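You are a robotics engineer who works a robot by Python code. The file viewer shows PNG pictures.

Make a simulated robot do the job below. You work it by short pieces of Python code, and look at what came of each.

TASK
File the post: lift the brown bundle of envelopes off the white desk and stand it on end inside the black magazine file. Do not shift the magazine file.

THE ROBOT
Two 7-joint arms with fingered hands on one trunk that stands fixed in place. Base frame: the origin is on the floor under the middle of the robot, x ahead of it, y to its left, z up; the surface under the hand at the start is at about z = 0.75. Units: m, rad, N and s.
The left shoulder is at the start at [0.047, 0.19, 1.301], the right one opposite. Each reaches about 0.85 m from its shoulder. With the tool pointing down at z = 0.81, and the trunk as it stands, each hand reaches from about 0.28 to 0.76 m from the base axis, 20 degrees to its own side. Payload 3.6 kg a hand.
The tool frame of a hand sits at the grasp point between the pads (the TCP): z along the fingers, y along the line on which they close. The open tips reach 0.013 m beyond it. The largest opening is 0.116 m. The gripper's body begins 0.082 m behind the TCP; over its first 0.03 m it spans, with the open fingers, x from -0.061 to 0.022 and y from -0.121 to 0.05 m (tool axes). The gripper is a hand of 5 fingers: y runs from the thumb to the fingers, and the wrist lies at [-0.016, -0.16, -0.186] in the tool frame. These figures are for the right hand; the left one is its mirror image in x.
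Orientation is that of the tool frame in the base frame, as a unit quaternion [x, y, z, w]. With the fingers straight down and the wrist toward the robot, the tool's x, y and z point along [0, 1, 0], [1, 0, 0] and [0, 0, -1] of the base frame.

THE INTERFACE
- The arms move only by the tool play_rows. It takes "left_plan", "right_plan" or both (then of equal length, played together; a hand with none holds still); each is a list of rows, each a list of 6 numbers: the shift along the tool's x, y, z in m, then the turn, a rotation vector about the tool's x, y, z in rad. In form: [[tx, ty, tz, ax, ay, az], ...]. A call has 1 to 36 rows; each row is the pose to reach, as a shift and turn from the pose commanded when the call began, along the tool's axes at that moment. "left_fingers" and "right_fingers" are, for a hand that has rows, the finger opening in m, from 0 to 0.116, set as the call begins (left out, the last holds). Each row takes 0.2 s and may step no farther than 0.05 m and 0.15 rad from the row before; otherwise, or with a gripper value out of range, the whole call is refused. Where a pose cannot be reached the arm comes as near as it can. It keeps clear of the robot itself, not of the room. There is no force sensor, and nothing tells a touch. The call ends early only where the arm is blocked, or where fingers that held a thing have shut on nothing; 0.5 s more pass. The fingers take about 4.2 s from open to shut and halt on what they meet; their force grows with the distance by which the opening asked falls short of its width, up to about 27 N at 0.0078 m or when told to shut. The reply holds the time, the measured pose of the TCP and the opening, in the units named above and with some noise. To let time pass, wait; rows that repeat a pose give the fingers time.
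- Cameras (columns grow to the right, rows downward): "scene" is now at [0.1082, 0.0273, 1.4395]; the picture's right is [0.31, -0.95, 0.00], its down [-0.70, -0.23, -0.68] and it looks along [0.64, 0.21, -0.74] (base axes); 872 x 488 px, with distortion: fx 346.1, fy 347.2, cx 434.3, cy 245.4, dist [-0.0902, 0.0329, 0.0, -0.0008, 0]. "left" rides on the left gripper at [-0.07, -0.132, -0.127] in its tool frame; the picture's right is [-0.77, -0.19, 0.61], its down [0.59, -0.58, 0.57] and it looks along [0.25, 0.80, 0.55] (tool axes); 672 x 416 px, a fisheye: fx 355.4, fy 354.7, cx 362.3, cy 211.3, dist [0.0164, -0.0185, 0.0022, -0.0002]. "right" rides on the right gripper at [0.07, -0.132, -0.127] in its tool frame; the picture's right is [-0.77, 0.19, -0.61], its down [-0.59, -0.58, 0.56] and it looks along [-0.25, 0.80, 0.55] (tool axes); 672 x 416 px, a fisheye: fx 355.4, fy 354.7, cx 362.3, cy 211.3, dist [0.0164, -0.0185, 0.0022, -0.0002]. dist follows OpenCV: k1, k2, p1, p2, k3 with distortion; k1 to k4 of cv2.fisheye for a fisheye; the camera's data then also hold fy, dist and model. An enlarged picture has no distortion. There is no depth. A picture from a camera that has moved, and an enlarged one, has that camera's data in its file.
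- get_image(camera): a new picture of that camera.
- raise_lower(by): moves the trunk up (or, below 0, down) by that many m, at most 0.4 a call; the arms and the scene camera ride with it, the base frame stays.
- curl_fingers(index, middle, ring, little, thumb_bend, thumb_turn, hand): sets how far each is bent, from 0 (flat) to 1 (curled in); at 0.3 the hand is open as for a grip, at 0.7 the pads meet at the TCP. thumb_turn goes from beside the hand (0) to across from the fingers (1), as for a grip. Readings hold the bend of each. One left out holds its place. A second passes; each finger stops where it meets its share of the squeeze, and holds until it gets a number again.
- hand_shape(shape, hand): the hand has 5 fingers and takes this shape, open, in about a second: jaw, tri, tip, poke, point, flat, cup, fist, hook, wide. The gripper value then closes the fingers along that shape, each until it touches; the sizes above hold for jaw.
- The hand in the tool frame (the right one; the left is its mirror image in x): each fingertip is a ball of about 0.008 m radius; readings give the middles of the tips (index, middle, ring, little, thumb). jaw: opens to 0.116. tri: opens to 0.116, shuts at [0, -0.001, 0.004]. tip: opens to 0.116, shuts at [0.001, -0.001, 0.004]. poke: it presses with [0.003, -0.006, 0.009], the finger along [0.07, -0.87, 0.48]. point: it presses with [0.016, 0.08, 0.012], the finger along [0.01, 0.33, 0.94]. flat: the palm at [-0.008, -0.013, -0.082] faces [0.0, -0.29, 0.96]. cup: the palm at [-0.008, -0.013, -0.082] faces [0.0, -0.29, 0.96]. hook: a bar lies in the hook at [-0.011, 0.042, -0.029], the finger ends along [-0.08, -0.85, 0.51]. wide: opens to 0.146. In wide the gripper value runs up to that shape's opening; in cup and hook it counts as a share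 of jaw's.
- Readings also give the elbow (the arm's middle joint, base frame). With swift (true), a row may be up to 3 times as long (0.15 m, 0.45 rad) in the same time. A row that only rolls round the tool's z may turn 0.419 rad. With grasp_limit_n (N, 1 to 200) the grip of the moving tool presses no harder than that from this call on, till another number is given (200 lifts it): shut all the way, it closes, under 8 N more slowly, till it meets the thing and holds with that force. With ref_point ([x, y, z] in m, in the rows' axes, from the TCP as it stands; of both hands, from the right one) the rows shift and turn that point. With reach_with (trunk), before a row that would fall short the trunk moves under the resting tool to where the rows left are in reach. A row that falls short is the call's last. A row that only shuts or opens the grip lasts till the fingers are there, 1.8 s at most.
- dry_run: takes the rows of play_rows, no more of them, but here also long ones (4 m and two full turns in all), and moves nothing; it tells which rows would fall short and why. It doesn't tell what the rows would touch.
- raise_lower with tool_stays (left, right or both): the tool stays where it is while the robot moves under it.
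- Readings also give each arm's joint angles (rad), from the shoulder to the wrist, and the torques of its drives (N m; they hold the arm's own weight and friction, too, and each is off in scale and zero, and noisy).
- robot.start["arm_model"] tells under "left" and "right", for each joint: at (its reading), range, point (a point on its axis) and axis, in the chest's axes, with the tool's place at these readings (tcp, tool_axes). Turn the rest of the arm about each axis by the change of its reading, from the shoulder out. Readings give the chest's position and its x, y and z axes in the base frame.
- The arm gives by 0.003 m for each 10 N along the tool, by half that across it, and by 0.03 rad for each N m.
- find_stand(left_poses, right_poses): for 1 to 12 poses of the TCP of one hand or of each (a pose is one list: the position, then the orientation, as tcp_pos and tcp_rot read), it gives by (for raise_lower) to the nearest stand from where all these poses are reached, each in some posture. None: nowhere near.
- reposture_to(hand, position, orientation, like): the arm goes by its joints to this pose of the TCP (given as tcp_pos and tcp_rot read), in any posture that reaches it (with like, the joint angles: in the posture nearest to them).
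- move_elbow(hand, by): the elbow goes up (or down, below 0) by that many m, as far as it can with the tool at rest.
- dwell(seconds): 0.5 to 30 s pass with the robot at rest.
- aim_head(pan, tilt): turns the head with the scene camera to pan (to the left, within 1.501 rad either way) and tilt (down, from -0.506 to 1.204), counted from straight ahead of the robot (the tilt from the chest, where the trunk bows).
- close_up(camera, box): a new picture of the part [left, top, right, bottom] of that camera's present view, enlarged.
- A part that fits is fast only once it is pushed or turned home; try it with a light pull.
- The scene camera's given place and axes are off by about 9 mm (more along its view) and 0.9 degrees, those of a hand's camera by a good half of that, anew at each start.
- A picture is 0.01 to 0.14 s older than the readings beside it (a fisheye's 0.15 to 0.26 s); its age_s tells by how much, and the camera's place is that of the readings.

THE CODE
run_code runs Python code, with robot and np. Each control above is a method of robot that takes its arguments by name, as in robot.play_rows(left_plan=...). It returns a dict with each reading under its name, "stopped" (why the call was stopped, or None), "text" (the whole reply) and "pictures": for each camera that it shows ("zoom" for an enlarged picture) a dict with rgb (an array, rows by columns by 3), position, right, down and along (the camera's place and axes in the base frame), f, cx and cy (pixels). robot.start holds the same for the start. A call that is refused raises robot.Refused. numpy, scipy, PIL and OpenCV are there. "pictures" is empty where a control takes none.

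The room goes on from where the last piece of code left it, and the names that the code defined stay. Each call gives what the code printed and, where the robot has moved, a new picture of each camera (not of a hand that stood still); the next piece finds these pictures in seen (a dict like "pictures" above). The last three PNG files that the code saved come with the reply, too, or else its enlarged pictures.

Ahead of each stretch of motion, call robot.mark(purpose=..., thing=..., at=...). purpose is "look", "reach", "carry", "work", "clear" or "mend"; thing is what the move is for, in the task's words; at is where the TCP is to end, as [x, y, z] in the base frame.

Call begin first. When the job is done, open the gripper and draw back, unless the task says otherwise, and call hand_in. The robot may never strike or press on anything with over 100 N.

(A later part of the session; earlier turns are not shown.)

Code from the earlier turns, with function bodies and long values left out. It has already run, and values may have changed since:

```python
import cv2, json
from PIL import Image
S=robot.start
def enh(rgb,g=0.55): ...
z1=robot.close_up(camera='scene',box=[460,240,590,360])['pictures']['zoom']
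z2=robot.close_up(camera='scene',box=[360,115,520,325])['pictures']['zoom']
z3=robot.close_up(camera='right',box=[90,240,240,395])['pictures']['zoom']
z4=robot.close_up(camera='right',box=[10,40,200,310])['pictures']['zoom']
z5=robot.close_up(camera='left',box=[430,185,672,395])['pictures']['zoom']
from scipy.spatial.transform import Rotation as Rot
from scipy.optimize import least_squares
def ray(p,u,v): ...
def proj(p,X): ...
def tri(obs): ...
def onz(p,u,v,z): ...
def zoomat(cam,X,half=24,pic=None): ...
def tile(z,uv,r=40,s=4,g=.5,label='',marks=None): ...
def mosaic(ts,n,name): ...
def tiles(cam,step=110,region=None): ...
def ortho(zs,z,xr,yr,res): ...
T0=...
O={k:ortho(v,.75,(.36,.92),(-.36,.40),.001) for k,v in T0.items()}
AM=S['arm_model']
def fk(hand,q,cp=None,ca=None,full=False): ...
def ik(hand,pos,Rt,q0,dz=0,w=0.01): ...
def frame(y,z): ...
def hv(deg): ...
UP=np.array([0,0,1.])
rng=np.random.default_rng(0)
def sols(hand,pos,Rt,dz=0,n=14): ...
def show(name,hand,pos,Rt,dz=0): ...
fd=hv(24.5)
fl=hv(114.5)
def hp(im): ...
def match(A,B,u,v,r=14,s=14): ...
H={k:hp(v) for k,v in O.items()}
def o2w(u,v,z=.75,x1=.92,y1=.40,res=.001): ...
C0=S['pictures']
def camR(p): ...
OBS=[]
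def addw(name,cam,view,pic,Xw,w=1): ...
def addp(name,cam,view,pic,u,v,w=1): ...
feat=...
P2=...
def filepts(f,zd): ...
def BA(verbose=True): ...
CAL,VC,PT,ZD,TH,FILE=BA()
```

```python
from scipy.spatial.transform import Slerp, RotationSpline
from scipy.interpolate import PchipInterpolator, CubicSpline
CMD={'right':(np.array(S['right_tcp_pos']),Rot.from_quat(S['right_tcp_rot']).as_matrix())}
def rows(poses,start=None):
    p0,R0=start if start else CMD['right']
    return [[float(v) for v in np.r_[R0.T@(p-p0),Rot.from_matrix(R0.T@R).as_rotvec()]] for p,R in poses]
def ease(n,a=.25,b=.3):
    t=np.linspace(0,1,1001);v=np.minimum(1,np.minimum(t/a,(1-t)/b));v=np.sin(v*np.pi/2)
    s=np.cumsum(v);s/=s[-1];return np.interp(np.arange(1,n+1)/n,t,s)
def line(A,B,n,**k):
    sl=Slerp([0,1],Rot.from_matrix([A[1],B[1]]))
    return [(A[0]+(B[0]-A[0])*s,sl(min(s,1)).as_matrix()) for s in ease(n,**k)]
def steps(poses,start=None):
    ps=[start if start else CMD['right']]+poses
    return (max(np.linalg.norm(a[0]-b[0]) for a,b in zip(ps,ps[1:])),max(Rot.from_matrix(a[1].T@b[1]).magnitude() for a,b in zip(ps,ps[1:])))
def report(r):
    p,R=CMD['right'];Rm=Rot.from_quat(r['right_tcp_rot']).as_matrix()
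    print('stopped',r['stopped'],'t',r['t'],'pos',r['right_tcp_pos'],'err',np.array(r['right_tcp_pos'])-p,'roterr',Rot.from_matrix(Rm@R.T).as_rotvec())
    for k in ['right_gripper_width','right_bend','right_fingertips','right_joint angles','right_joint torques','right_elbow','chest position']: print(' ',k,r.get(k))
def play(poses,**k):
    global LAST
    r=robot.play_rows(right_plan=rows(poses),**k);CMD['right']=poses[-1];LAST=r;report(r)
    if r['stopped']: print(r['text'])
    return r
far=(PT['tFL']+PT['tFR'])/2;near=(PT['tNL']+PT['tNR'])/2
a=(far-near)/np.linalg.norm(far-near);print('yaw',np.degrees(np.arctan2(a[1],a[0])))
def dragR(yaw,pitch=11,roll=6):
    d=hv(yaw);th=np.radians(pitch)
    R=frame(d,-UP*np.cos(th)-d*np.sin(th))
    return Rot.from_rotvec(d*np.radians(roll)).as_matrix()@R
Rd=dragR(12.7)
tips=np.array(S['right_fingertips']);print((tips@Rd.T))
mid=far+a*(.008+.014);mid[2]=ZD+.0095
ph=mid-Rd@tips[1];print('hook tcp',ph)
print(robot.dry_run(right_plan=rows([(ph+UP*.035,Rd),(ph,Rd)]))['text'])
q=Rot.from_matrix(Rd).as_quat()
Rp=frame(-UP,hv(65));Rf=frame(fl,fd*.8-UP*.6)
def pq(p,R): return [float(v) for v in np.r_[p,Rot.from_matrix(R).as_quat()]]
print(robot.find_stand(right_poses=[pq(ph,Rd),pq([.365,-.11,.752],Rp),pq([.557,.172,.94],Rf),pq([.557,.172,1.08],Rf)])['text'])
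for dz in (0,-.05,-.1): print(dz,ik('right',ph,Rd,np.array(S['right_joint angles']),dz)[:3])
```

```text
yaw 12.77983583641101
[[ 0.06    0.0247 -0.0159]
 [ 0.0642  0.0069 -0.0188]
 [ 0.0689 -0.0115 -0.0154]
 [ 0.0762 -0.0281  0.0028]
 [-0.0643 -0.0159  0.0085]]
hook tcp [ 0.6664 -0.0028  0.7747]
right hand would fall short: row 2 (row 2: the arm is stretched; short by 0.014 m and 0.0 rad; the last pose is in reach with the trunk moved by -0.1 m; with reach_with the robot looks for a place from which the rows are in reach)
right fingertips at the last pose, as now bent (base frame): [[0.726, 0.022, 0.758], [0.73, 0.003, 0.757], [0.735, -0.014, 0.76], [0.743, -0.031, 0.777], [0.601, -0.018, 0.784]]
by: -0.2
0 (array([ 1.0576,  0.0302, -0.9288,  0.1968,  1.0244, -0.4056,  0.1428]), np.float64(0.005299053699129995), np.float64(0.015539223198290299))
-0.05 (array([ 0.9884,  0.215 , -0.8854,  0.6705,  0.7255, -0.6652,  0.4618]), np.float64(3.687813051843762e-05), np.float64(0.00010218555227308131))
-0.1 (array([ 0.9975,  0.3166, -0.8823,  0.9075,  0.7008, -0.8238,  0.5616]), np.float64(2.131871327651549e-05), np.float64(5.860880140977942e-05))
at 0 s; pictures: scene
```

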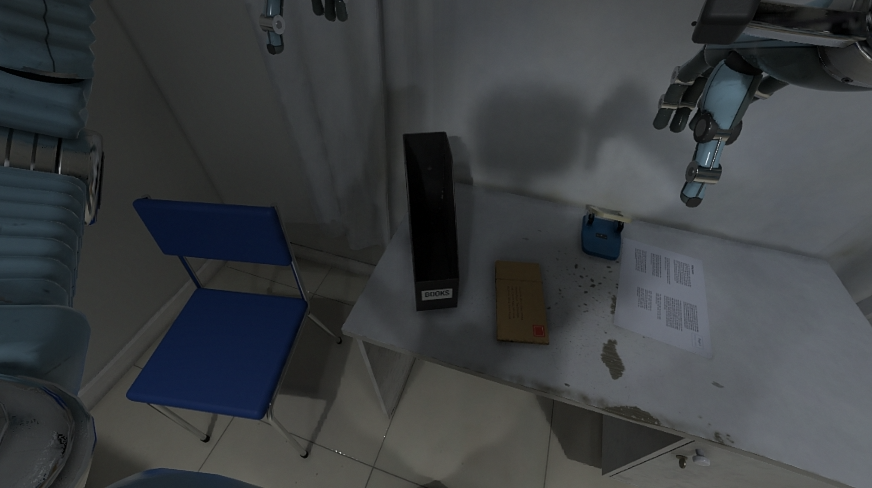

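```python
L={'hook':pq(ph,Rd),'dragend':pq(ph-a*.185,Rd),'pinch':pq([.365,-.11,.752],Rp),'prepinch':pq([.34,-.18,.752],Rp),'place':pq([.557,.172,.94],Rf),'above':pq([.557,.172,1.08],Rf)}
for k,v in L.items(): print(k,robot.find_stand(right_poses=[v])['text'])
print(robot.find_stand(right_poses=list(L.values()))['text'])
for dz in (-.1,-.2):
    for k,v in L.items():
        if k in('pinch','place','above'): show(k,'right',v[:3],Rot.from_quat(v[3:]).as_matrix(),dz)
seq=[(np.array(v[:3]),Rot.from_quat(v[3:]).as_matrix()) for k,v in L.items()]
print(robot.dry_run(right_plan=rows([seq[1],seq[3],seq[2],seq[5],seq[4]]))['text'])
```

```text
hook by: -0.3
dragend by: 0.0
pinch by: 0.0
prepinch by: 0.0
place by: -0.1
above by: 0.0
by: -0.2
pinch right dz -0.1 wrist [ 0.2719 -0.2718  0.912 ]
    0 [-0.2   0.25  0.02  1.97  0.92 -1.4   2.02] elbow [-0.02 -0.27  0.89] margin 0.54
    0 [-0.2   0.25  0.02  1.97  0.92 -1.4   2.02] elbow [-0.02 -0.27  0.89] margin 0.54
    9 [-0.08  0.82 -0.45  1.98  1.14 -0.86  2.37] elbow [ 0.02 -0.41  0.97] margin 0.54
    1 [ 0.    0.95 -0.61  1.98 -1.98  0.71 -0.67] elbow [ 0.05 -0.44  1.  ] margin 0.53
    5 [-0.    0.95 -0.61  1.98 -1.98  0.72 -0.67] elbow [ 0.05 -0.44  1.  ] margin 0.53
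place right dz -0.1 wrist [ 0.4967 -0.0313  1.0644]
    0 [ 0.83  0.25 -0.58  1.41  1.36 -0.92 -1.78] elbow [ 0.29 -0.22  1.  ] margin 0.66
    13 [ 1.33  0.59 -1.46  1.42 -0.66  0.28  0.96] elbow [ 0.35 -0.27  1.15] margin 0.99
    12 [ 1.28  0.58 -1.38  1.42 -0.86  0.32  1.1 ] elbow [ 0.35 -0.27  1.13] margin 0.98
    8 [ 1.28  0.58 -1.38  1.42 -0.88  0.32  1.11] elbow [ 0.34 -0.27  1.13] margin 0.98
    2 [ 1.14  0.53 -1.16  1.42 -1.23  0.46  1.31] elbow [ 0.33 -0.27  1.09] margin 0.94
above right dz -0.1 wrist [ 0.4967 -0.0313  1.2044]
    0 [ 1.05  0.32 -0.5   1.52  1.36 -1.08 -1.48] elbow [ 0.33 -0.22  1.06] margin 0.72
    3 [ 1.23  0.55 -0.86  1.53  1.65 -0.76 -1.46] elbow [ 0.34 -0.27  1.13] margin 0.95
    6 [ 1.19  0.5  -0.78  1.53  1.58 -0.83 -1.45] elbow [ 0.34 -0.26  1.11] margin 0.91
    5 [ 1.77  0.72 -1.7   1.54 -0.1   0.27  0.8 ] elbow [ 0.35 -0.26  1.29] margin 0.87
    9 [ 1.83  0.71 -1.78  1.54  0.15  0.28  0.59] elbow [ 0.34 -0.26  1.3 ] margin 0.79
pinch right dz -0.2 wrist [ 0.2719 -0.2718  0.912 ]
    0 [-0.12  0.22  0.14  2.25  0.94 -1.71  2.24] elbow [ 0.01 -0.26  0.79] margin 0.27
    7 [-0.13  0.54 -0.04  2.25  1.08 -1.42  2.42] elbow [ 0.01 -0.35  0.82] margin 0.27
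    8 [-0.13  0.58 -0.07  2.25 -2.05  1.38 -0.7 ] elbow [ 0.01 -0.36  0.83] margin 0.27
    0 [-0.12  0.22  0.14  2.25  0.94 -1.71  2.24] elbow [ 0.01 -0.26  0.79] margin 0.27
    1 [-0.09  0.82 -0.22  2.25  1.16 -1.14  2.56] elbow [ 0.02 -0.42  0.87] margin 0.27
place right dz -0.2 wrist [ 0.4967 -0.0313  1.0644]
    0 [ 0.99  0.31 -0.53  1.51  1.35 -1.02 -1.55] elbow [ 0.32 -0.22  0.94] margin 0.71
    11 [ 1.51  0.69 -1.43  1.53 -0.83  0.33  1.3 ] elbow [ 0.35 -0.28  1.11] margin 0.98
    4 [ 1.05  0.41 -0.68  1.52 -1.67  0.89  1.62] elbow [ 0.33 -0.25  0.97] margin 0.82
    10 [ 1.74  0.68 -1.77  1.53  0.22  0.25  0.45] elbow [ 0.35 -0.26  1.17] margin 0.79
    9 [ 1.    0.33 -0.56  1.51 -1.76  1.    1.6 ] elbow [ 0.32 -0.23  0.95] margin 0.73
above right dz -0.2 wrist [ 0.4967 -0.0313  1.2044]
    0 [ 1.25  0.31 -0.39  1.48  1.38 -1.21 -1.37] elbow [ 0.35 -0.2   1.02] margin 0.71
    2 [ 1.61  0.71 -1.13  1.5  -1.08  0.63  1.66] elbow [ 0.35 -0.28  1.15] margin 1.02
    1 [ 1.89  0.77 -1.58  1.5  -0.39  0.42  1.21] elbow [ 0.33 -0.27  1.23] margin 0.98
    11 [ 1.25  0.32 -0.41  1.48 -1.75  1.2   1.78] elbow [ 0.35 -0.21  1.02] margin 0.72
    0 [ 1.25  0.31 -0.39  1.48  1.38 -1.21 -1.37] elbow [ 0.35 -0.2   1.02] margin 0.71
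every row is in reach
right fingertips at the last pose, as now bent (base frame): [[0.528, 0.232, 0.93], [0.538, 0.236, 0.945], [0.544, 0.239, 0.963], [0.539, 0.237, 0.987], [0.587, 0.113, 0.938]]
at 0 s; pictures: scene
```

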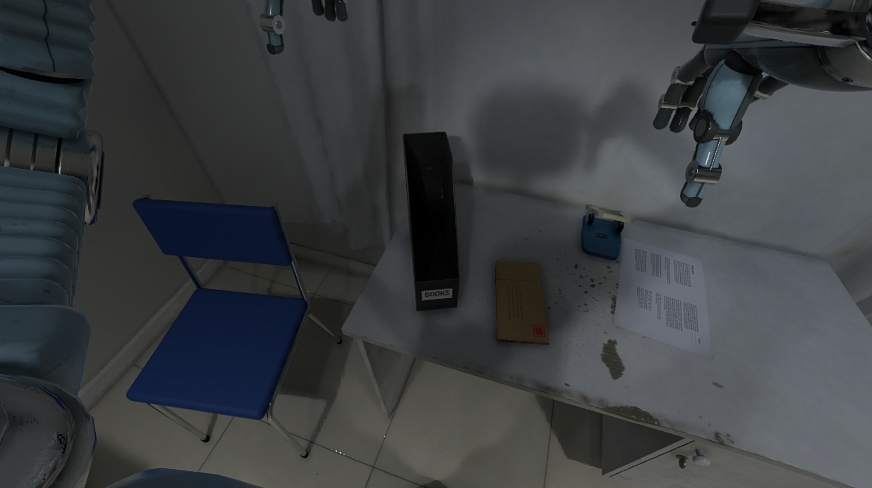

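```python
pre=(ph+UP*.035,Rd)
robot.mark(purpose='reach',thing='brown bundle of envelopes',at=[float(v) for v in ph])
r=robot.raise_lower(by=-0.1)
print(r['text'])
CMD['right']=(np.array(r['right_tcp_pos']),Rot.from_quat(r['right_tcp_rot']).as_matrix())
path=line(CMD['right'],pre,14);print(steps(path))
d=robot.dry_run(right_plan=rows(path+[(ph,Rd)]))['text'];print(d)
if 'every row' in d: r=play(path)
```

```text
t: 1.7
left_tcp_pos: [0.5081, 0.3136, 1.2268]
left_tcp_rot: [0.707, 0.707, 0.001, 0.0]
left_gripper_width: 0.116
left_shape: jaw
left_bend: [0.3, 0.3, 0.3, 0.3, 0.3, 0.98]
left_fingertips: [[-0.0085, 0.0661, 0.0043], [0.0095, 0.0657, 0.0055], [0.0274, 0.0659, 0.0004], [0.0435, 0.0661, -0.0203], [-0.0009, -0.067, 0.0039]]
left_joint angles: [0.955, 1.286, 0.068, 1.96, 1.215, -1.785, 0.579]
left_joint torques: [11.89, 7.7, 5.5, -0.26, -0.71, 1.46, 0.08]
left_elbow: [0.2172, 0.4632, 1.193]
right_tcp_pos: [0.4584, -0.1188, 1.1659]
right_tcp_rot: [0.707, 0.707, 0.0, 0.0]
right_gripper_width: 0.1159
right_shape: jaw
right_bend: [0.3, 0.3, 0.3, 0.3, 0.3, 0.98]
right_fingertips: [[0.0092, 0.066, 0.0044], [-0.0093, 0.0664, 0.0054], [-0.0278, 0.0659, 0.0], [-0.0436, 0.0655, -0.0203], [-0.0005, -0.0667, 0.0042]]
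right_joint angles: [1.309, 1.0, -0.442, 2.372, 1.101, -2.009, 1.276]
right_joint torques: [8.44, 6.22, 7.49, -2.03, -1.34, 0.47, -0.05]
right_elbow: [0.3112, -0.3839, 1.2025]
trunk travel left (down, up): [-0.386, 0.376]
chest position: [0.026, 0.0005, 1.1933]
chest axes: [[0.9961, 0.0, -0.088], [0.0, 1.0, -0.0001], [0.088, 0.0001, 0.9961]]
head pan, tilt: [0.314, 0.829]
(np.float64(0.038249594083454096), 0.028396272759740195)
every row is in reach
right fingertips at the last pose, as now bent (base frame): [[0.727, 0.021, 0.758], [0.731, 0.003, 0.756], [0.736, -0.015, 0.759], [0.744, -0.032, 0.777], [0.603, -0.019, 0.783]]
stopped None t 4.9 pos [0.6684, -0.0047, 0.8092] err [ 0.002  -0.0019 -0.0005] roterr [ 0.002   0.0021 -0.0024]
  right_gripper_width 0.1159
  right_bend [0.3, 0.3, 0.3, 0.3, 0.3, 0.98]
  right_fingertips [[0.0092, 0.066, 0.0044], [-0.0093, 0.0664, 0.0054], [-0.0278, 0.0659, 0.0], [-0.0436, 0.0655, -0.0203], [-0.0005, -0.0667, 0.0042]]
  right_joint angles [1.101, 0.469, -1.028, 1.127, 0.766, -0.885, 0.745]
  right_joint torques [12.58, 6.74, 9.14, 5.12, -0.74, 1.19, -0.03]
  right_elbow [0.3399, -0.2545, 1.066]
  chest position [0.0272, 0.0002, 1.1935]
at 5 s; pictures: scene, right, left
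```

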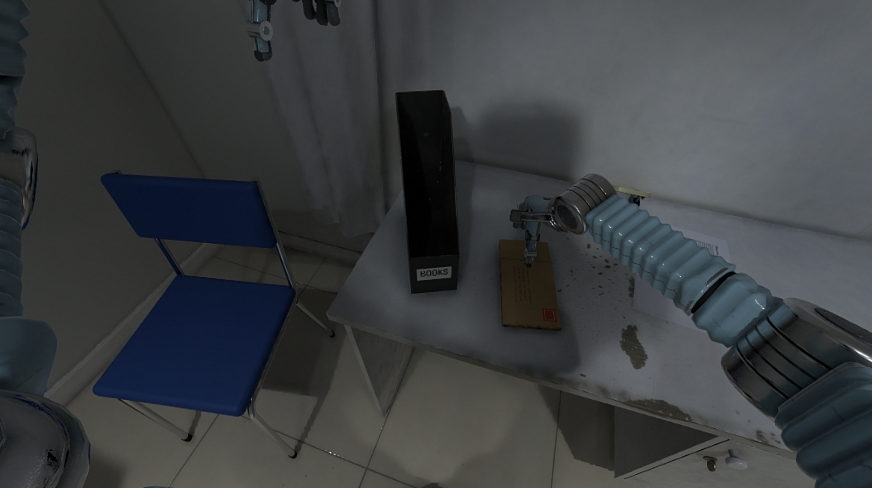

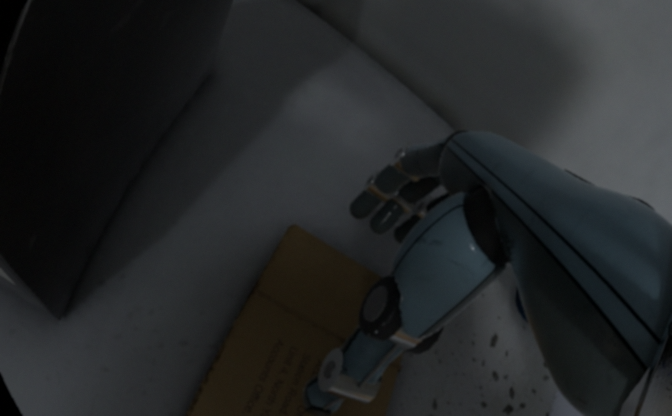

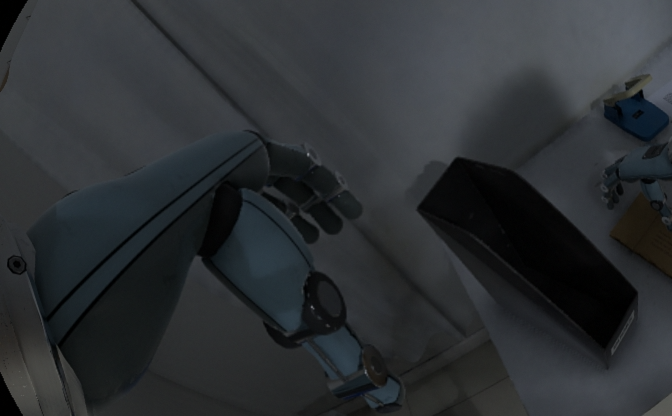

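```python
C1={c:robot.get_image(camera=c)['pictures'][c] for c in ('scene','right','left')}
T1={'scene':tiles('scene',110,(300,70,720,440)),'right':tiles('right',150,(0,30,600,416)),'left':tiles('left',130,(380,60,672,416))}
O1={k:ortho(v,.75,(.36,.92),(-.36,.40),.001) for k,v in T1.items()}
for k in O1: Image.fromarray(enh(O1[k])).save('o1_'+k+'.png')
print(robot.get_image(camera='right').keys())
```

```text
dict_keys(['stopped', 'text', 'taken', 'pictures'])
at 5 s; pictures: o1_scene.png, o1_right.png, o1_left.png
```

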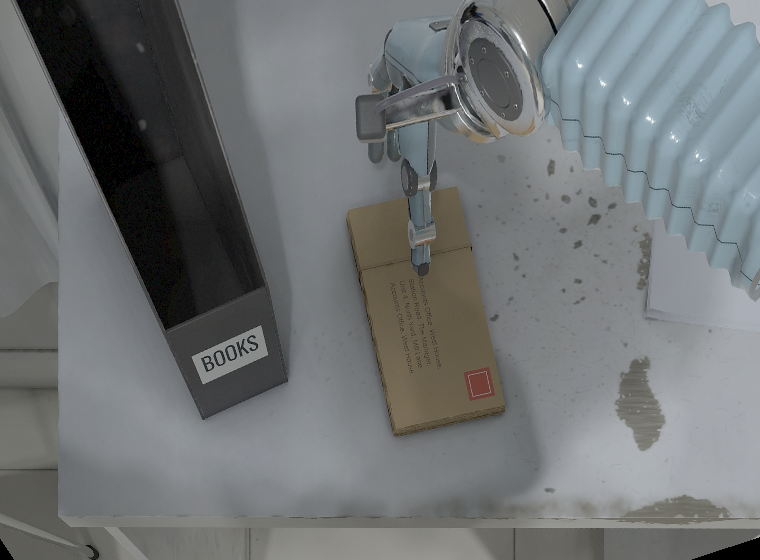

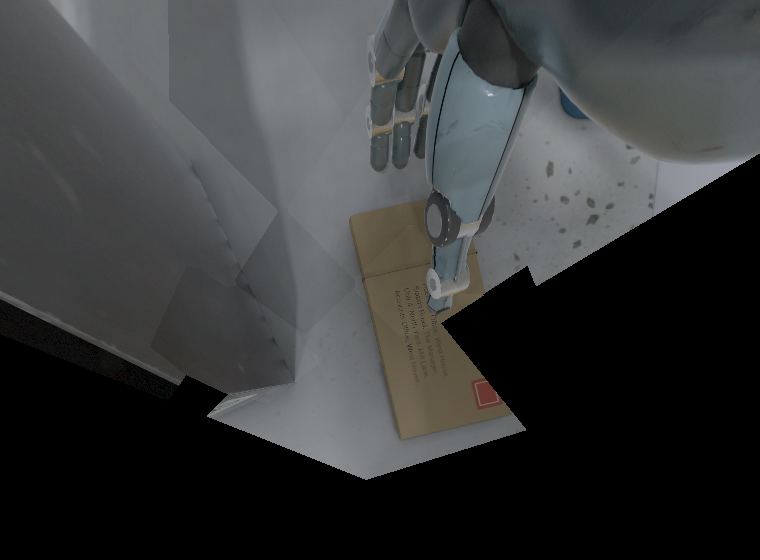

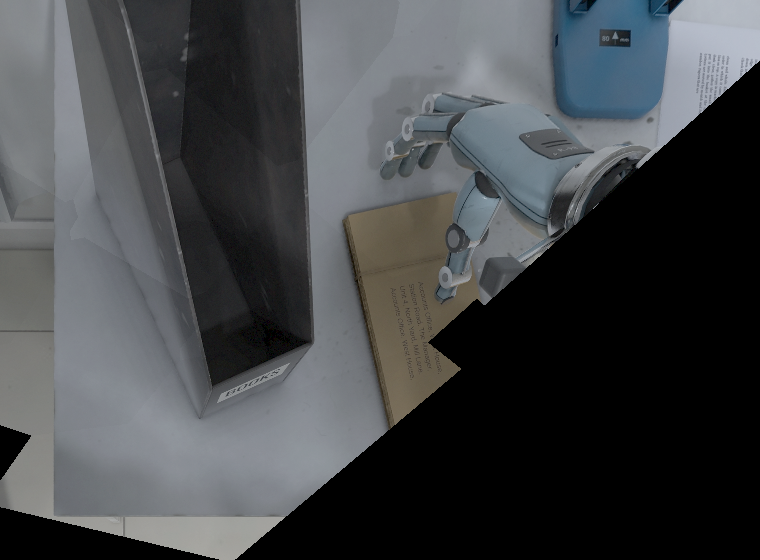

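```python
H1={k:hp(v) for k,v in O1.items()}
for n,(u,v) in feat.items():
    s=n
    for c in ('scene','right','left'):
        m,q=match(H['scene'],H1[c],u,v,r=12 if n[0]=='d' else 18,s=18)
        if m and q>.8 and O1[c][int(m[1])-12:int(m[1])+12,int(m[0])-12:int(m[0])+12].sum(2).min()>0:
            addw(n,c,1,C1[c],o2w(*m));s+='  %s (%.1f %.1f) %.2f'%(c,m[0]-u,m[1]-v,q)
    print(s)
CAL,VC,PT,ZD,TH,FILE=BA()
def fix(p,e):
    R=camR(p);R2=R@Rot.from_rotvec(e[3:]).as_matrix();q=dict(p)
    q['position']=p['position']+R@e[:3];q['right'],q['down'],q['along']=R2.T;return q
def tipsW(r): return np.array(r['right_tcp_pos'])+np.array(r['right_fingertips'])@Rot.from_quat(r['right_tcp_rot']).as_matrix().T
TW=tipsW(LAST);print(TW)
ts=[];ZT={}
for c in ('scene','right','left'):
    for nm,idx in (('f',[0,1,2]),('th',[4])):
        z=zoomat(c,TW[idx].mean(0),half=56 if c!='scene' else 40,pic=C1[c]);ZT[c,nm]=z;zf=fix(z,VC[c,1])
        uv=proj(zf,TW[idx]);rr=200 if c=='right' else 100
        t=tile(z,uv.mean(0),r=rr,s=400/rr/2,label=c+nm,marks=uv) if False else None
        im=enh(z['rgb'],.6).copy()
        for X,m in zip(TW[idx],uv):
            d=X-zf['position'];d/=np.linalg.norm(d);e1=np.cross(d,UP);e1/=np.linalg.norm(e1);e2=np.cross(d,e1)
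            for k in proj(zf,np.array([X+.008*(np.cos(t)*e1+np.sin(t)*e2) for t in np.linspace(0,6.28,24)])): cv2.circle(im,(int(round(k[0])),int(round(k[1]))),0 if c!='right' else 1,(255,0,0),-1)
        u,v=uv.mean(0).astype(int);im=cv2.copyMakeBorder(im,rr,rr,rr,rr,0)[v:v+2*rr,u:u+2*rr]
        ts.append(cv2.resize(im,(400,400),interpolation=cv2.INTER_CUBIC))
mosaic(ts[0::2]+ts[1::2],3,'m3.png')
```

```text
d1
d2  scene (0.1 0.7) 1.00  right (-1.1 2.3) 1.00
d3  scene (0.2 0.7) 0.99  right (-1.2 1.4) 0.98
d4  scene (0.3 0.6) 0.97
d5
d6  scene (-0.0 0.7) 0.99  right (-1.7 1.0) 0.99
d7  scene (0.3 0.6) 0.97
d8  scene (0.0 0.7) 0.99
d9  scene (0.2 0.6) 0.99
d10  scene (-0.0 0.6) 0.99
d11  scene (0.3 0.5) 0.95
d12
d13  scene (0.1 0.5) 0.86
d14  left (-8.6 3.4) 0.85
d15
t1  scene (0.6 -0.5) 0.89
t2  left (0.7 4.5) 0.93
t3  scene (0.3 -0.9) 0.90  right (6.2 8.0) 0.92
cost 15.285407899372519 n 89 desk 0.7459+-0.0027 thick 0.0135+-0.0008 file [ 0.5219  0.1531 24.5456  0.0935  0.2482  0.31    0.1127] [0.0022 0.0019 0.2411]
scene [ 0.0038  0.0012  0.0013 -0.0005 -0.0016 -0.0025] [0.0022 0.0023 0.0024 0.0025 0.0028 0.003 ]
right [-0.0002 -0.0028  0.0006 -0.0029  0.0058  0.0054] [0.0018 0.0019 0.0025 0.0025 0.0022 0.0025]
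left [ 0.0014  0.0011  0.0011  0.0029  0.0033 -0.0077] [0.0019 0.0018 0.0025 0.0029 0.0029 0.0028]
[(('fFBR', 'right', 0), np.float64(2.0)), (('fFBR', 'scene', 0), np.float64(1.1)), (('fFTL', 'scene', 0), np.float64(1.1)), (('fFBR', 'left', 0), np.float64(1.1)), (('fFTR', 'left', 0), np.float64(1.1)), (('fFBL', 'scene', 0), np.float64(0.9))]
[[ 0.7284  0.0199  0.7933]
 [ 0.7326  0.0021  0.7902]
 [ 0.7372 -0.0163  0.7936]
 [ 0.7445 -0.033   0.8118]
 [ 0.604  -0.0205  0.8178]]
at 5 s; pictures: m3.png
```

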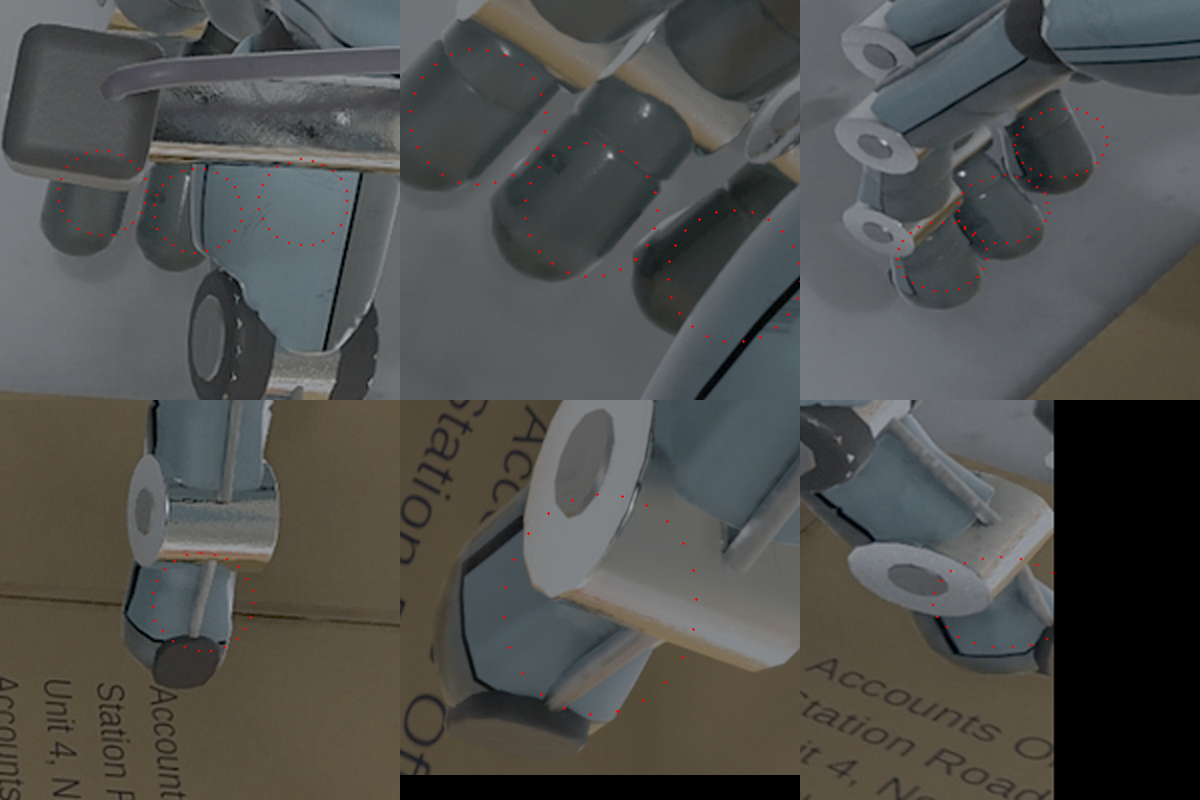

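```python
KNOWN={}
_fp=filepts
def filepts(f,zd):
    d=_fp(f,zd);d.update(KNOWN);return d
for i in (0,1):
    KNOWN['k%d'%i]=TW[i]
    for c,off in (('scene',(-9.5,10)),('right',(-31,4)),('left',(-1,8))):
        z=ZT[c,'f'];uv=proj(fix(z,VC[c,1]),TW[i])[0]+off
        addp('k%d'%i,c,1,z,*uv,w=.35 if c!='right' else .12)
addw('tFL','right',1,C1['right'],o2w(351.5,214.5),.25);addw('tNL','right',1,C1['right'],o2w(402.5,437.5),.2)
addw('fFBR','right',1,C1['right'],o2w(295,382.5),.15)
for c,uv in (('scene',((204,419),(288,381),(164,330),(265,286))),('left',((200.5,418),(285,380),(211,387),(313,341)))):
    for n,m in zip(('fFBL','fFBR','fFTL','fFTR'),uv): addw(n,c,1,C1[c],o2w(*m),.4)
CAL,VC,PT,ZD,TH,FILE=BA()
for n in ['tFL','tFR','tNR','tNL']: print(n,PT[n])
print(np.linalg.norm(PT['tFL']-PT['tNL']),np.linalg.norm(PT['tFL']-PT['tFR']))
for c,T,v in (('scene',T1,1),('left',T1,1),('right',T0,0)):
    o=ortho([fix(z,VC[c,v]) for z in T[c]],ZD,(.37,.43),(-.3,.3),.0005)
    g=o.mean(2)
    for y in (.2,0,-.1,-.2):
        u=int((.3-y)/.0005);pr=g[:,u-20:u+20].mean(1);d=np.abs(np.diff(pr));i=np.argsort(-d)[:4]
        print(c,y,[(round(.43-(k+.5)*.0005,4),round(pr[k+1]-pr[k],1)) for k in i.tolist()])
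```

```text
cost 29.563725470531637 n 106 desk 0.7474+-0.0019 thick 0.0134+-0.0008 file [ 0.5242  0.151  24.5189  0.0933  0.2477  0.3112  0.1131] [0.0015 0.0008 0.2217]
scene [ 0.0052 -0.0002 -0.0005  0.001  -0.0001 -0.0016] [0.002  0.0019 0.002  0.0024 0.0024 0.0027]
right [ 0.0028 -0.0038  0.0003 -0.0031  0.0079  0.006 ] [0.001  0.001  0.002  0.0023 0.0018 0.0024]
left [ 0.0019 -0.0008 -0.0011  0.0063  0.001  -0.0076] [0.0016 0.0014 0.0021 0.0026 0.0025 0.0026]
[(('fFBR', 'right', 0), np.float64(2.2)), (('fFTL', 'left', 1), np.float64(1.6)), (('fFTR', 'scene', 1), np.float64(1.6)), (('fFTR', 'left', 0), np.float64(1.5)), (('tFL', 'right', 1), np.float64(1.4)), (('fFBR', 'right', 1), np.float64(1.4))]
tFL [0.7036 0.0473 0.7608]
tFR [ 0.7266 -0.0594  0.7608]
tNR [ 0.5116 -0.1075  0.7608]
tNL [0.4884 0.0001 0.7608]
0.2203375782657923 0.10915105275269545
scene 0.2 [(0.3967, np.float64(-11.3)), (0.4083, np.float64(3.4)), (0.4078, np.float64(2.8)), (0.3962, np.float64(-2.7))]
scene 0 [(0.3967, np.float64(17.6)), (0.3962, np.float64(13.1)), (0.4073, np.float64(-10.3)), (0.4062, np.float64(5.9))]
scene -0.1 [(0.3962, np.float64(-12.4)), (0.4057, np.float64(12.0)), (0.4068, np.float64(-10.6)), (0.3967, np.float64(-9.3))]
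scene -0.2 [(0.3962, np.float64(-45.0)), (0.3967, np.float64(-28.1)), (0.4068, np.float64(-26.1)), (0.4057, np.float64(18.9))]
left 0.2 [(0.4057, np.float64(27.6)), (0.3712, np.float64(-11.4)), (0.3707, np.float64(-11.3)), (0.3717, np.float64(-8.4))]
left 0 [(0.4298, np.float64(0.0)), (0.4293, np.float64(0.0)), (0.4288, np.float64(0.0)), (0.4283, np.float64(0.0))]
left -0.1 [(0.4298, np.float64(0.0)), (0.4293, np.float64(0.0)), (0.4288, np.float64(0.0)), (0.4283, np.float64(0.0))]
left -0.2 [(0.4298, np.float64(0.0)), (0.4293, np.float64(0.0)), (0.4288, np.float64(0.0)), (0.4283, np.float64(0.0))]
right 0.2 [(0.4042, np.float64(-8.7)), (0.4047, np.float64(-5.5)), (0.4037, np.float64(-5.3)), (0.3987, np.float64(3.7))]
right 0 [(0.4047, np.float64(9.2)), (0.4042, np.float64(8.0)), (0.4052, np.float64(7.2)), (0.4037, np.float64(4.8))]
right -0.1 [(0.4047, np.float64(5.4)), (0.4052, np.float64(4.9)), (0.4042, np.float64(4.5)), (0.4057, np.float64(4.0))]
right -0.2 [(0.4052, np.float64(2.5)), (0.4057, np.float64(2.5)), (0.4047, np.float64(2.4)), (0.4062, np.float64(2.4))]
at 5 s; pictures: none, as the robot has not moved
```

```python
CMD['right']=(np.array(LAST['right_tcp_pos'])+[0,0,.0002],Rd)
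far=(PT['tFL']+PT['tFR'])/2;near=(PT['tNL']+PT['tNR'])/2;a=(far-near)/np.linalg.norm(far-near)
XE=.406
dist=((far+near)[0]/2-(XE+.034))/a[0];print(dist)
def tcp_for(s,h):
    m=far+a*s;m[2]=ZD+.010+h;return (m-Rd@tips[1],Rd)
down=[tcp_for(.021,.026),tcp_for(.021,.014),tcp_for(.021,.004),tcp_for(.019,0)]
down[0]=(down[0][0]*.5+.5*np.r_[CMD['right'][0][:2],down[0][0][2]],Rd)
end=tcp_for(.009-dist,0)
path=down+line(down[-1],end,14,a=.2,b=.3)
print(steps(path),end[0])
d=robot.dry_run(right_plan=rows(path))['text'];print(d)
if 'every row' in d:
    robot.mark(purpose='work',thing='brown bundle of envelopes',at=[float(v) for v in end[0]])
    r=play(path)
```

```text
0.17161912980476304
(np.float64(0.01585317799312189), 4.4504326428213034e-17) [ 0.4921 -0.0482  0.7762]
every row is in reach
right fingertips at the last pose, as now bent (base frame): [[0.551, -0.022, 0.76], [0.555, -0.041, 0.758], [0.56, -0.058, 0.761], [0.568, -0.075, 0.779], [0.426, -0.062, 0.785]]
stopped None t 8.8 pos [0.4928, -0.0458, 0.7779] err [0.0007 0.0024 0.0017] roterr [ 0.0039 -0.0019 -0.0027]
  right_gripper_width 0.116
  right_bend [0.3, 0.3, 0.3, 0.3, 0.3, 0.98]
  right_fingertips [[0.0092, 0.066, 0.0044], [-0.0093, 0.0664, 0.0054], [-0.0278, 0.0659, 0.0], [-0.0436, 0.0655, -0.0203], [-0.0005, -0.0667, 0.0042]]
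  right_joint angles [0.728, 0.775, -1.051, 1.927, 0.401, -1.1, 1.129]
  right_joint torques [9.14, 6.69, 8.31, 5.36, -0.84, 0.5, -0.16]
  right_elbow [0.2479, -0.3662, 1.0173]
  chest position [0.0263, 0.0005, 1.1951]
at 9 s; pictures: scene, right
```

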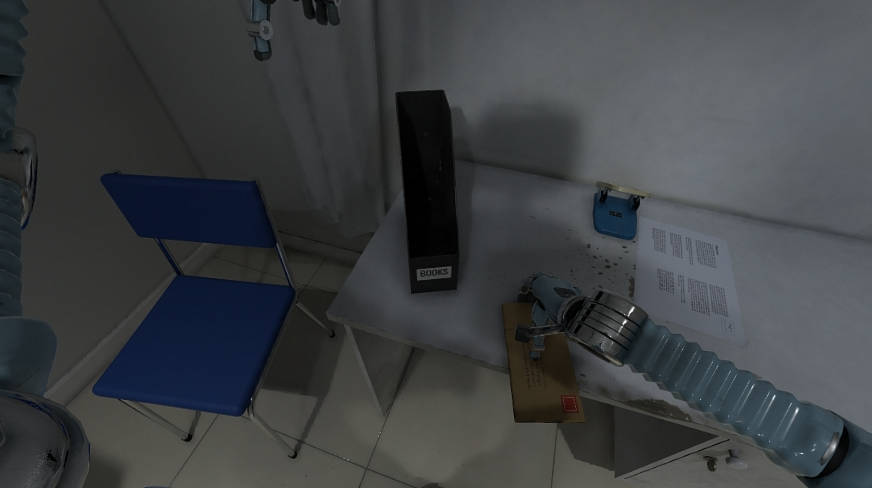

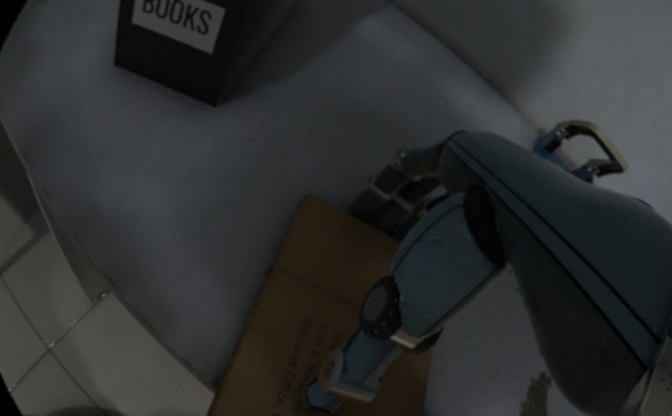

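```python
C2={c:robot.get_image(camera=c)['pictures'][c] for c in ('scene','right')}
zs=robot.close_up(camera='scene',box=[470,285,620,440])['pictures']['zoom']
Tr=tiles('right',150,(60,60,560,416))
def grid(o,x1,y1,res,st=.02):
    o=enh(o).copy()
    for y in np.arange(np.floor(y1/st)*st,y1-o.shape[1]*res,-st):
        u=int(round((y1-y)/res));cv2.line(o,(u,0),(u,8),(255,255,0));cv2.putText(o,'%.2f'%y,(u-16,20),0,.33,(255,255,0))
    for x in np.arange(np.floor(x1/st)*st,x1-o.shape[0]*res,-st):
        v=int(round((x1-x)/res));cv2.line(o,(0,v),(8,v),(255,255,0));cv2.putText(o,'%.2f'%x,(10,v+4),0,.33,(255,255,0))
    return o
o1=ortho([fix(zs,CAL['scene'])],ZD+TH,(.29,.59),(-.19,.05),.0004)
o2=ortho([fix(z,CAL['right']) for z in Tr],ZD+TH,(.29,.59),(-.19,.05),.0004)
mosaic([grid(o1,.59,.05,.0004),grid(o2,.59,.05,.0004)],2,'m4.png')
```

```text
at 9 s; pictures: m4.png
```

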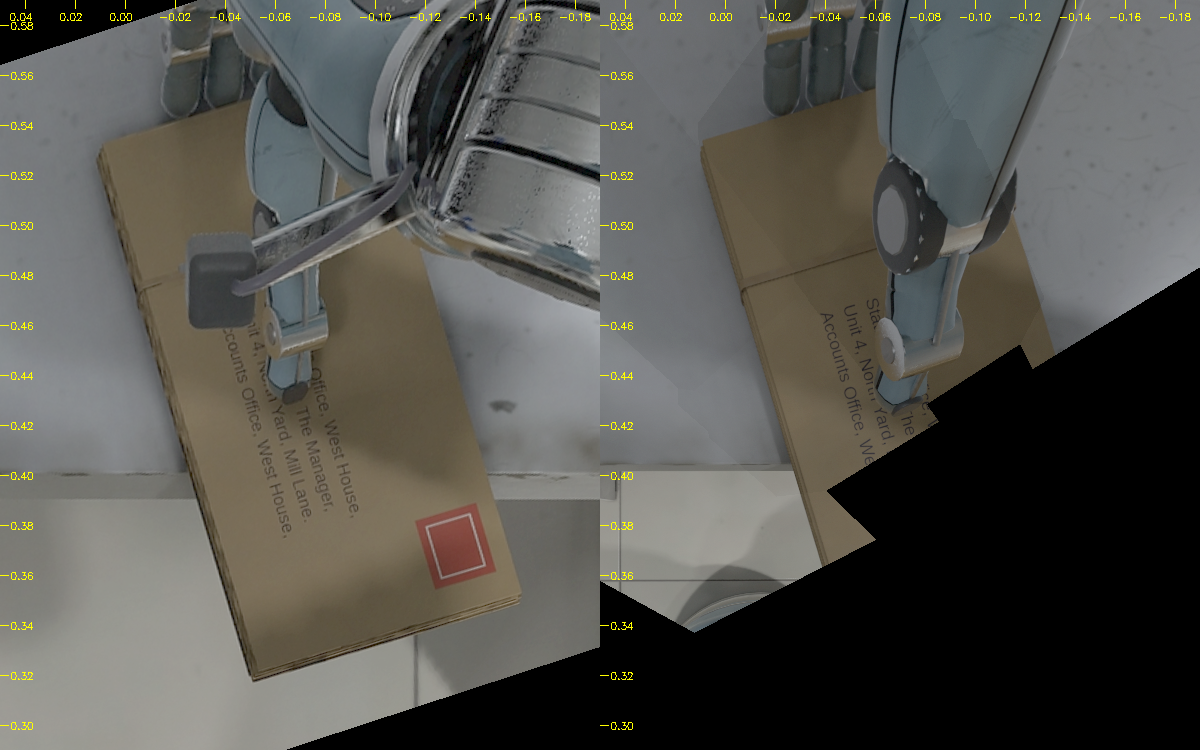

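```python
NR=np.array([.3524,-.1588,ZD+TH/2]);YAW=16.2;a=hv(YAW);l=hv(YAW+90);BETA=47
pp=NR+.033*a+.030*l+UP*.001;Rp=frame(-UP,hv(YAW+BETA));print(pp)
def handpts(w):
    o=w/2+.008;k=w/.116;P_=[]
    for x,dz in ((.012,0),(-.01,0),(-.028,-.004),(-.046,-.02)):
        P_+=[(x,o,.005+dz,.009),(x,.028+.047*k,-.006-.008*k+dz,.011),(x,.04+.035*k,-.028-.01*k+dz*.6,.012),(x,.035,-.075,.015),(x,-.02,-.105,.02),(x,-.08,-.13,.025)]
    P_+=[(0,-o,.004,.01),(0,-.03-.048*k,-.018,.013),(0,-.055-.022*k,-.055,.017),(0,-.07,-.1,.022),(-.016,-.16,-.186,.055),(.07,-.132,-.127,.03)]
    return np.array(P_)
def boxd(X,c,R,h):
    q=np.abs((X-c)@R)-h;return np.linalg.norm(np.maximum(q,0),axis=1)+np.minimum(q.max(1),0)
DESK=(np.array([XE+.3,-.25,ZD-.011]),np.eye(3),np.array([.3,.6,.011]))
BUN=(NR+.11*a+.055*l,np.stack([a,l,UP],1),np.array([.111,.056,TH/2]))
def clear(pose,w,B):
    h=handpts(w);X=pose[0]+h[:,:3]@pose[1].T;return (boxd(X,*B)-h[:,3]).min()
CMD['right']=(np.array(LAST['right_tcp_pos'])*.5+CMD['right'][0]*.5,Rd)
p0=CMD['right'][0];zt=Rp[:,2];ppre=pp-.05*zt
from scipy.special import comb
def bez(C,s):
    C=np.array(C);n=len(C)-1;return sum(comb(n,i)*s**i*(1-s)**(n-i)*C[i] for i in range(n+1))
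Cc=[p0,p0+UP*.075+a*.02,np.array([.42,-.13,.87]),pp-.125*zt+UP*.075,pp-.115*zt,ppre]
sl=Slerp([0,1],Rot.from_matrix([Rd,Rp]));n=26
sp=ease(n,.08,.2);sr=np.r_[0,ease(n-3,.2,.25),1,1]
swing=[(bez(Cc,s),sl(min(t,1)).as_matrix()) for s,t in zip(sp,sr)]
print(steps(swing))
q=np.array(LAST['right_joint angles'])
def ik2(pose,q0,w=.03):
    rg=np.array(AM['right']['range']);cp=LAST['chest position'];ca=LAST['chest axes']
    def f(q):
        p,R=fk('right',q,cp,ca);return np.r_[(p-pose[0])*10,Rot.from_matrix(R@pose[1].T).as_rotvec()*2,w*(q-q0)]
    r=least_squares(f,q0,bounds=(rg[:,0],rg[:,1]));return r.x,fk('right',r.x,cp,ca,True)[2]
for i,P_ in enumerate(swing):
    w=max(.07,.116-.0276*.2*(i+1));q,pts=ik2(P_,q)
    print(i,P_[0].round(3),'desk %.3f bun %.3f'%(clear(P_,w,DESK),clear(P_,w,BUN)),q.round(2),pts[3].round(2))
print('pinch',clear((pp,Rp),.07,DESK),clear((pp,Rp),.013,DESK),clear((pp,Rp),.07,BUN))
F0=np.array([FILE[0],FILE[1],ZD]);fd=hv(FILE[2]);fl=hv(FILE[2]+90)
# bundle frame: origin at its far right corner (mid thickness), axes a, l, n
Rb0=np.stack([a,l,UP],1);ob0=NR+.22*a
G=(Rb0.T@(pp-ob0),Rb0.T@Rp)
def infile(d,h,phi,lat=0,lean=0):
    ph_=np.radians(phi);A=fd*np.sin(ph_)-UP*np.cos(ph_);Lx=fd*np.cos(ph_)+UP*np.sin(ph_)
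    Rb=Rot.from_rotvec(fd*np.radians(lean)).as_matrix()@np.stack([A,Lx,np.cross(A,Lx)],1)
    return (F0+fd*d+UP*h+fl*lat+Rb@G[0],Rb@G[1])
entry=infile(-.012,.17,40);lift=(pp+UP*.05,Rp)
rest=[(pp,Rp),lift]+line(lift,entry,6,a=.01,b=.01)+[infile(.03,.1,20),infile(.018,.004,0)]
print(entry[0],rest[-1][0])
print(robot.dry_run(right_plan=rows(swing+rest))['text'])
for P_ in rest:
    q,pts=ik2(P_,q);print(q.round(2),pts[3].round(2))
```

```text
[ 0.3757 -0.1208  0.7551]
(np.float64(0.01902812211328818), 0.12514221770606757)
0 [ 0.494 -0.047  0.783] desk 0.009 bun -0.001 [ 0.74  0.78 -1.05  1.93  0.42 -1.11  1.12] [ 0.25 -0.37  1.02]
1 [ 0.495 -0.048  0.796] desk 0.021 bun 0.008 [ 0.75  0.79 -1.03  1.95  0.46 -1.13  1.13] [ 0.25 -0.37  1.03]
2 [ 0.492 -0.052  0.808] desk 0.033 bun 0.019 [ 0.75  0.81 -0.99  1.98  0.5  -1.16  1.16] [ 0.25 -0.38  1.03]
3 [ 0.487 -0.059  0.818] desk 0.041 bun 0.028 [ 0.74  0.84 -0.95  2.01  0.56 -1.18  1.22] [ 0.25 -0.38  1.04]
4 [ 0.479 -0.068  0.827] desk 0.046 bun 0.033 [ 0.71  0.87 -0.9   2.05  0.62 -1.2   1.29] [ 0.24 -0.39  1.04]
5 [ 0.47  -0.079  0.833] desk 0.049 bun 0.036 [ 0.67  0.91 -0.85  2.08  0.67 -1.21  1.36] [ 0.23 -0.4   1.04]
6 [ 0.458 -0.091  0.837] desk 0.051 bun 0.037 [ 0.62  0.96 -0.79  2.12  0.73 -1.21  1.43] [ 0.21 -0.42  1.04]
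7 [ 0.446 -0.104  0.84 ] desk 0.051 bun 0.038 [ 0.55  1.   -0.74  2.15  0.79 -1.2   1.51] [ 0.19 -0.43  1.04]
8 [ 0.433 -0.117  0.84 ] desk 0.049 bun 0.038 [ 0.48  1.05 -0.68  2.18  0.84 -1.17  1.58] [ 0.18 -0.44  1.05]
9 [ 0.419 -0.131  0.839] desk 0.044 bun 0.037 [ 0.41  1.1  -0.63  2.2   0.9  -1.13  1.64] [ 0.15 -0.45  1.05]
10 [ 0.406 -0.144  0.836] desk 0.038 bun 0.036 [ 0.32  1.14 -0.57  2.21  0.95 -1.08  1.7 ] [ 0.13 -0.46  1.06]
11 [ 0.393 -0.156  0.832] desk 0.030 bun 0.034 [ 0.23  1.18 -0.52  2.21  1.   -1.02  1.75] [ 0.11 -0.47  1.07]
12 [ 0.381 -0.168  0.827] desk 0.022 bun 0.033 [ 0.14  1.21 -0.48  2.21  1.06 -0.97  1.79] [ 0.09 -0.48  1.07]
13 [ 0.37  -0.178  0.821] desk 0.020 bun 0.033 [ 0.06  1.23 -0.44  2.19  1.12 -0.91  1.83] [ 0.08 -0.48  1.08]
14 [ 0.361 -0.187  0.813] desk 0.017 bun 0.033 [-0.02  1.24 -0.4   2.17  1.17 -0.86  1.86] [ 0.06 -0.48  1.08]
15 [ 0.353 -0.193  0.805] desk 0.013 bun 0.033 [-0.08  1.24 -0.38  2.15  1.23 -0.81  1.88] [ 0.05 -0.48  1.08]
16 [ 0.346 -0.198  0.797] desk 0.019 bun 0.035 [-0.13  1.22 -0.36  2.12  1.28 -0.77  1.91] [ 0.03 -0.48  1.08]
17 [ 0.342 -0.201  0.789] desk 0.029 bun 0.035 [-0.17  1.2  -0.35  2.09  1.33 -0.75  1.94] [ 0.02 -0.48  1.07]
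18 [ 0.339 -0.201  0.78 ] desk 0.036 bun 0.036 [-0.2   1.17 -0.35  2.06  1.37 -0.73  1.98] [ 0.02 -0.48  1.06]
19 [ 0.339 -0.199  0.773] desk 0.040 bun 0.035 [-0.21  1.13 -0.35  2.04  1.4  -0.71  2.03] [ 0.01 -0.47  1.05]
20 [ 0.34  -0.194  0.766] desk 0.041 bun 0.033 [-0.21  1.1  -0.36  2.02  1.41 -0.7   2.08] [ 0.01 -0.47  1.05]
21 [ 0.342 -0.187  0.761] desk 0.041 bun 0.030 [-0.21  1.06 -0.37  2.    1.4  -0.7   2.14] [ 0.01 -0.46  1.04]
22 [ 0.346 -0.18   0.757] desk 0.039 bun 0.028 [-0.2   1.04 -0.38  2.    1.38 -0.7   2.2 ] [ 0.01 -0.46  1.03]
23 [ 0.35  -0.172  0.756] desk 0.036 bun 0.027 [-0.18  1.01 -0.39  2.    1.35 -0.71  2.23] [ 0.01 -0.45  1.02]
24 [ 0.352 -0.167  0.755] desk 0.034 bun 0.027 [-0.17  1.   -0.4   2.    1.33 -0.71  2.26] [ 0.01 -0.45  1.02]
25 [ 0.353 -0.165  0.755] desk 0.033 bun 0.027 [-0.16  1.   -0.4   2.    1.32 -0.72  2.26] [ 0.01 -0.45  1.02]
pinch 0.01282769318215488 0.008314624028965054 0.025414520590940556
[0.4252 0.1048 1.0799] [0.5683 0.17   0.9384]
right hand would fall short: row 31, 32, 33, 34, 35 (row 31: the arm would meet the robot's body; short by 0.029 m and 2.932 rad; another posture of the arm reaches the last pose; with reach_with the robot looks for a place from which the rows are in reach)
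right fingertips at the last pose, as now bent (base frame): [[0.537, 0.229, 0.928], [0.549, 0.235, 0.942], [0.557, 0.238, 0.958], [0.553, 0.237, 0.984], [0.597, 0.111, 0.935]]
[-0.06  0.88 -0.46  2.    1.14 -0.79  2.43] [ 0.04 -0.43  0.98]
[-0.06  0.95 -0.39  2.15  1.15 -0.87  2.55] [ 0.04 -0.44  1.  ]
[ 0.03  0.91 -0.36  2.19  1.3  -0.96  2.79] [ 0.06 -0.43  0.99]
[ 0.05  0.62 -0.18  2.21  1.33 -1.26  3.  ] [ 0.07 -0.37  0.93]
[ 0.16 -0.23  0.29  2.24  1.01 -2.01  3.  ] [ 0.09 -0.13  0.89]
[ 0.18 -0.4   0.34  2.18  1.04 -1.96  3.  ] [ 0.09 -0.08  0.91]
[-0.01 -0.4   0.12  2.11  1.23 -1.59  3.  ] [ 0.05 -0.07  0.9 ]
[-0.15 -0.4  -0.16  2.05  1.41 -1.19  3.  ] [ 0.01 -0.07  0.91]
[ 0.42 -0.4   0.22  1.43  1.36 -1.3   3.  ] [ 0.16 -0.07  0.93]
[ 1.92 -0.4   2.57  1.25 -0.72 -1.63  3.  ] [0.31 0.01 1.2 ]
at 9 s; pictures: scene
```

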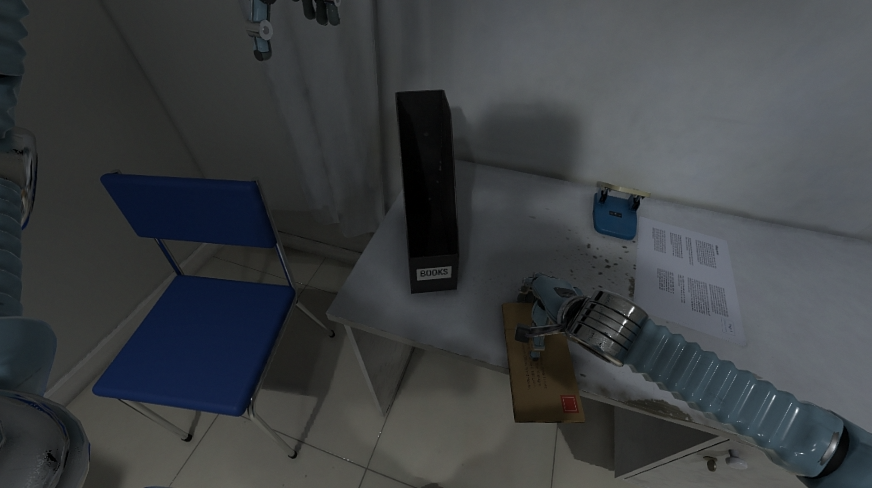

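```python
qn=np.array(LAST['right_joint angles'])
for g in ([-0.1,.8,-.4,2,-2,.8,-.7],[0.1,1.1,-.7,2,-1.8,.5,-.7],[.4,1.3,-1.1,2,-1.5,.2,-1.],[.7,1.3,-1.5,2,-.2,-.2,-2.2]):
    q,pts=ik2((ppre,Rp),np.array(g,float),.02);print(q.round(2),pts[3].round(2))
qe,_=ik2((ppre,Rp),np.array([0.0,1.1,-.6,2,-1.8,.55,-.8]),.02)
ss=np.linspace(0,1,41);FK=[fk('right',qn+(qe-qn)*s,LAST['chest position'],LAST['chest axes']) for s in ss]
print('rot len',sum(Rot.from_matrix(A[1].T@B[1]).magnitude() for A,B in zip(FK,FK[1:])))
for P_ in FK[::4]: print(P_[0].round(3),'ax7',(P_[1]@[0,.743,.669]).round(2))
ax=np.array([0,.743,.669]);ax/=np.linalg.norm(ax)
def swingtwist(R0,R1,turn=0):
    u0=R0@ax;u1=R1@ax;c=np.cross(u0,u1);sw=c/np.linalg.norm(c)*np.arctan2(np.linalg.norm(c),u0@u1)
    tw=Rot.from_matrix((Rot.from_rotvec(sw).as_matrix()@R0).T@R1).as_rotvec()@ax
    if turn: tw-=np.sign(tw)*2*np.pi
    return (lambda s,s2=None:Rot.from_rotvec(sw*(s if s2 is None else s2)).as_matrix()@R0@Rot.from_rotvec(ax*tw*s).as_matrix()),np.linalg.norm(sw),tw
fR,sw,tw=swingtwist(Rd,Rp,1);print(sw,tw)
rest=[(pp,Rp),lift]+line(lift,entry,4,a=.01,b=.01)+[infile(.03,.1,20),infile(.018,.004,0)]
A_=[(bez(Cc,s),fR(s)) for s in np.linspace(0,1,21)[1:]]
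print('pure roll:',robot.dry_run(right_plan=rows(A_+rest))['text'][:300])
B_=[(bez(Cc,s),FK[int(round(s*40))][1]) for s in np.linspace(0,1,21)[1:-1]]+[(ppre,Rp)]
print('joint-like:',robot.dry_run(right_plan=rows(B_+rest))['text'][:300])
C_=FK[2:-1:2]+[(ppre,Rp)]
print('joint path:',robot.dry_run(right_plan=rows(C_+rest))['text'][:300])
```

```text
[-0.19  0.93 -0.33  2.   -1.84  0.79 -0.91] [ 0.   -0.44  1.  ]
[ 0.    1.2  -0.7   2.01 -1.76  0.46 -0.77] [ 0.06 -0.48  1.06]
[ 0.25  1.33 -1.05  2.02 -1.76  0.25 -0.66] [ 0.1  -0.49  1.1 ]
[ 0.68  1.39 -1.62  2.02 -0.15 -0.04 -2.15] [ 0.16 -0.48  1.14]
rot len 3.9652898517049975
[ 0.491 -0.046  0.779] ax7 [ 0.57  0.21 -0.79]
[ 0.523 -0.064  0.793] ax7 [ 0.71  0.26 -0.65]
[ 0.545 -0.082  0.813] ax7 [ 0.81  0.32 -0.5 ]
[ 0.555 -0.098  0.834] ax7 [ 0.85  0.38 -0.36]
[ 0.553 -0.108  0.853] ax7 [ 0.85  0.47 -0.25]
[ 0.54  -0.113  0.866] ax7 [ 0.8   0.56 -0.2 ]
[ 0.516 -0.114  0.868] ax7 [ 0.73  0.65 -0.21]
[ 0.484 -0.114  0.856] ax7 [ 0.63  0.72 -0.28]
[ 0.445 -0.119  0.832] ax7 [ 0.52  0.74 -0.41]
[ 0.4   -0.134  0.796] ax7 [ 0.41  0.71 -0.57]
[ 0.353 -0.165  0.755] ax7 [ 0.3   0.6  -0.74]
0.47455311148400964 -3.897785312390521
pure roll: right hand would fall short: row 24, 25, 26, 27 (row 24: the arm would meet the robot's body; short by 0.047 m and 3.072 rad; another posture of the arm reaches the last pose; with reach_with the robot looks for a place from which the rows are in reach)
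right fingertips at the last pose, as now bent
joint-like: right hand would fall short: row 24, 25, 26, 27 (row 24: the arm would meet the robot's body; short by 0.047 m and 3.072 rad; another posture of the arm reaches the last pose; with reach_with the robot looks for a place from which the rows are in reach)
right fingertips at the last pose, as now bent
joint path: right hand would fall short: row 24, 25, 26, 27 (row 24: the arm would meet the robot's body; short by 0.047 m and 3.072 rad; another posture of the arm reaches the last pose; with reach_with the robot looks for a place from which the rows are in reach)
right fingertips at the last pose, as now bent
at 9 s; pictures: scene
```

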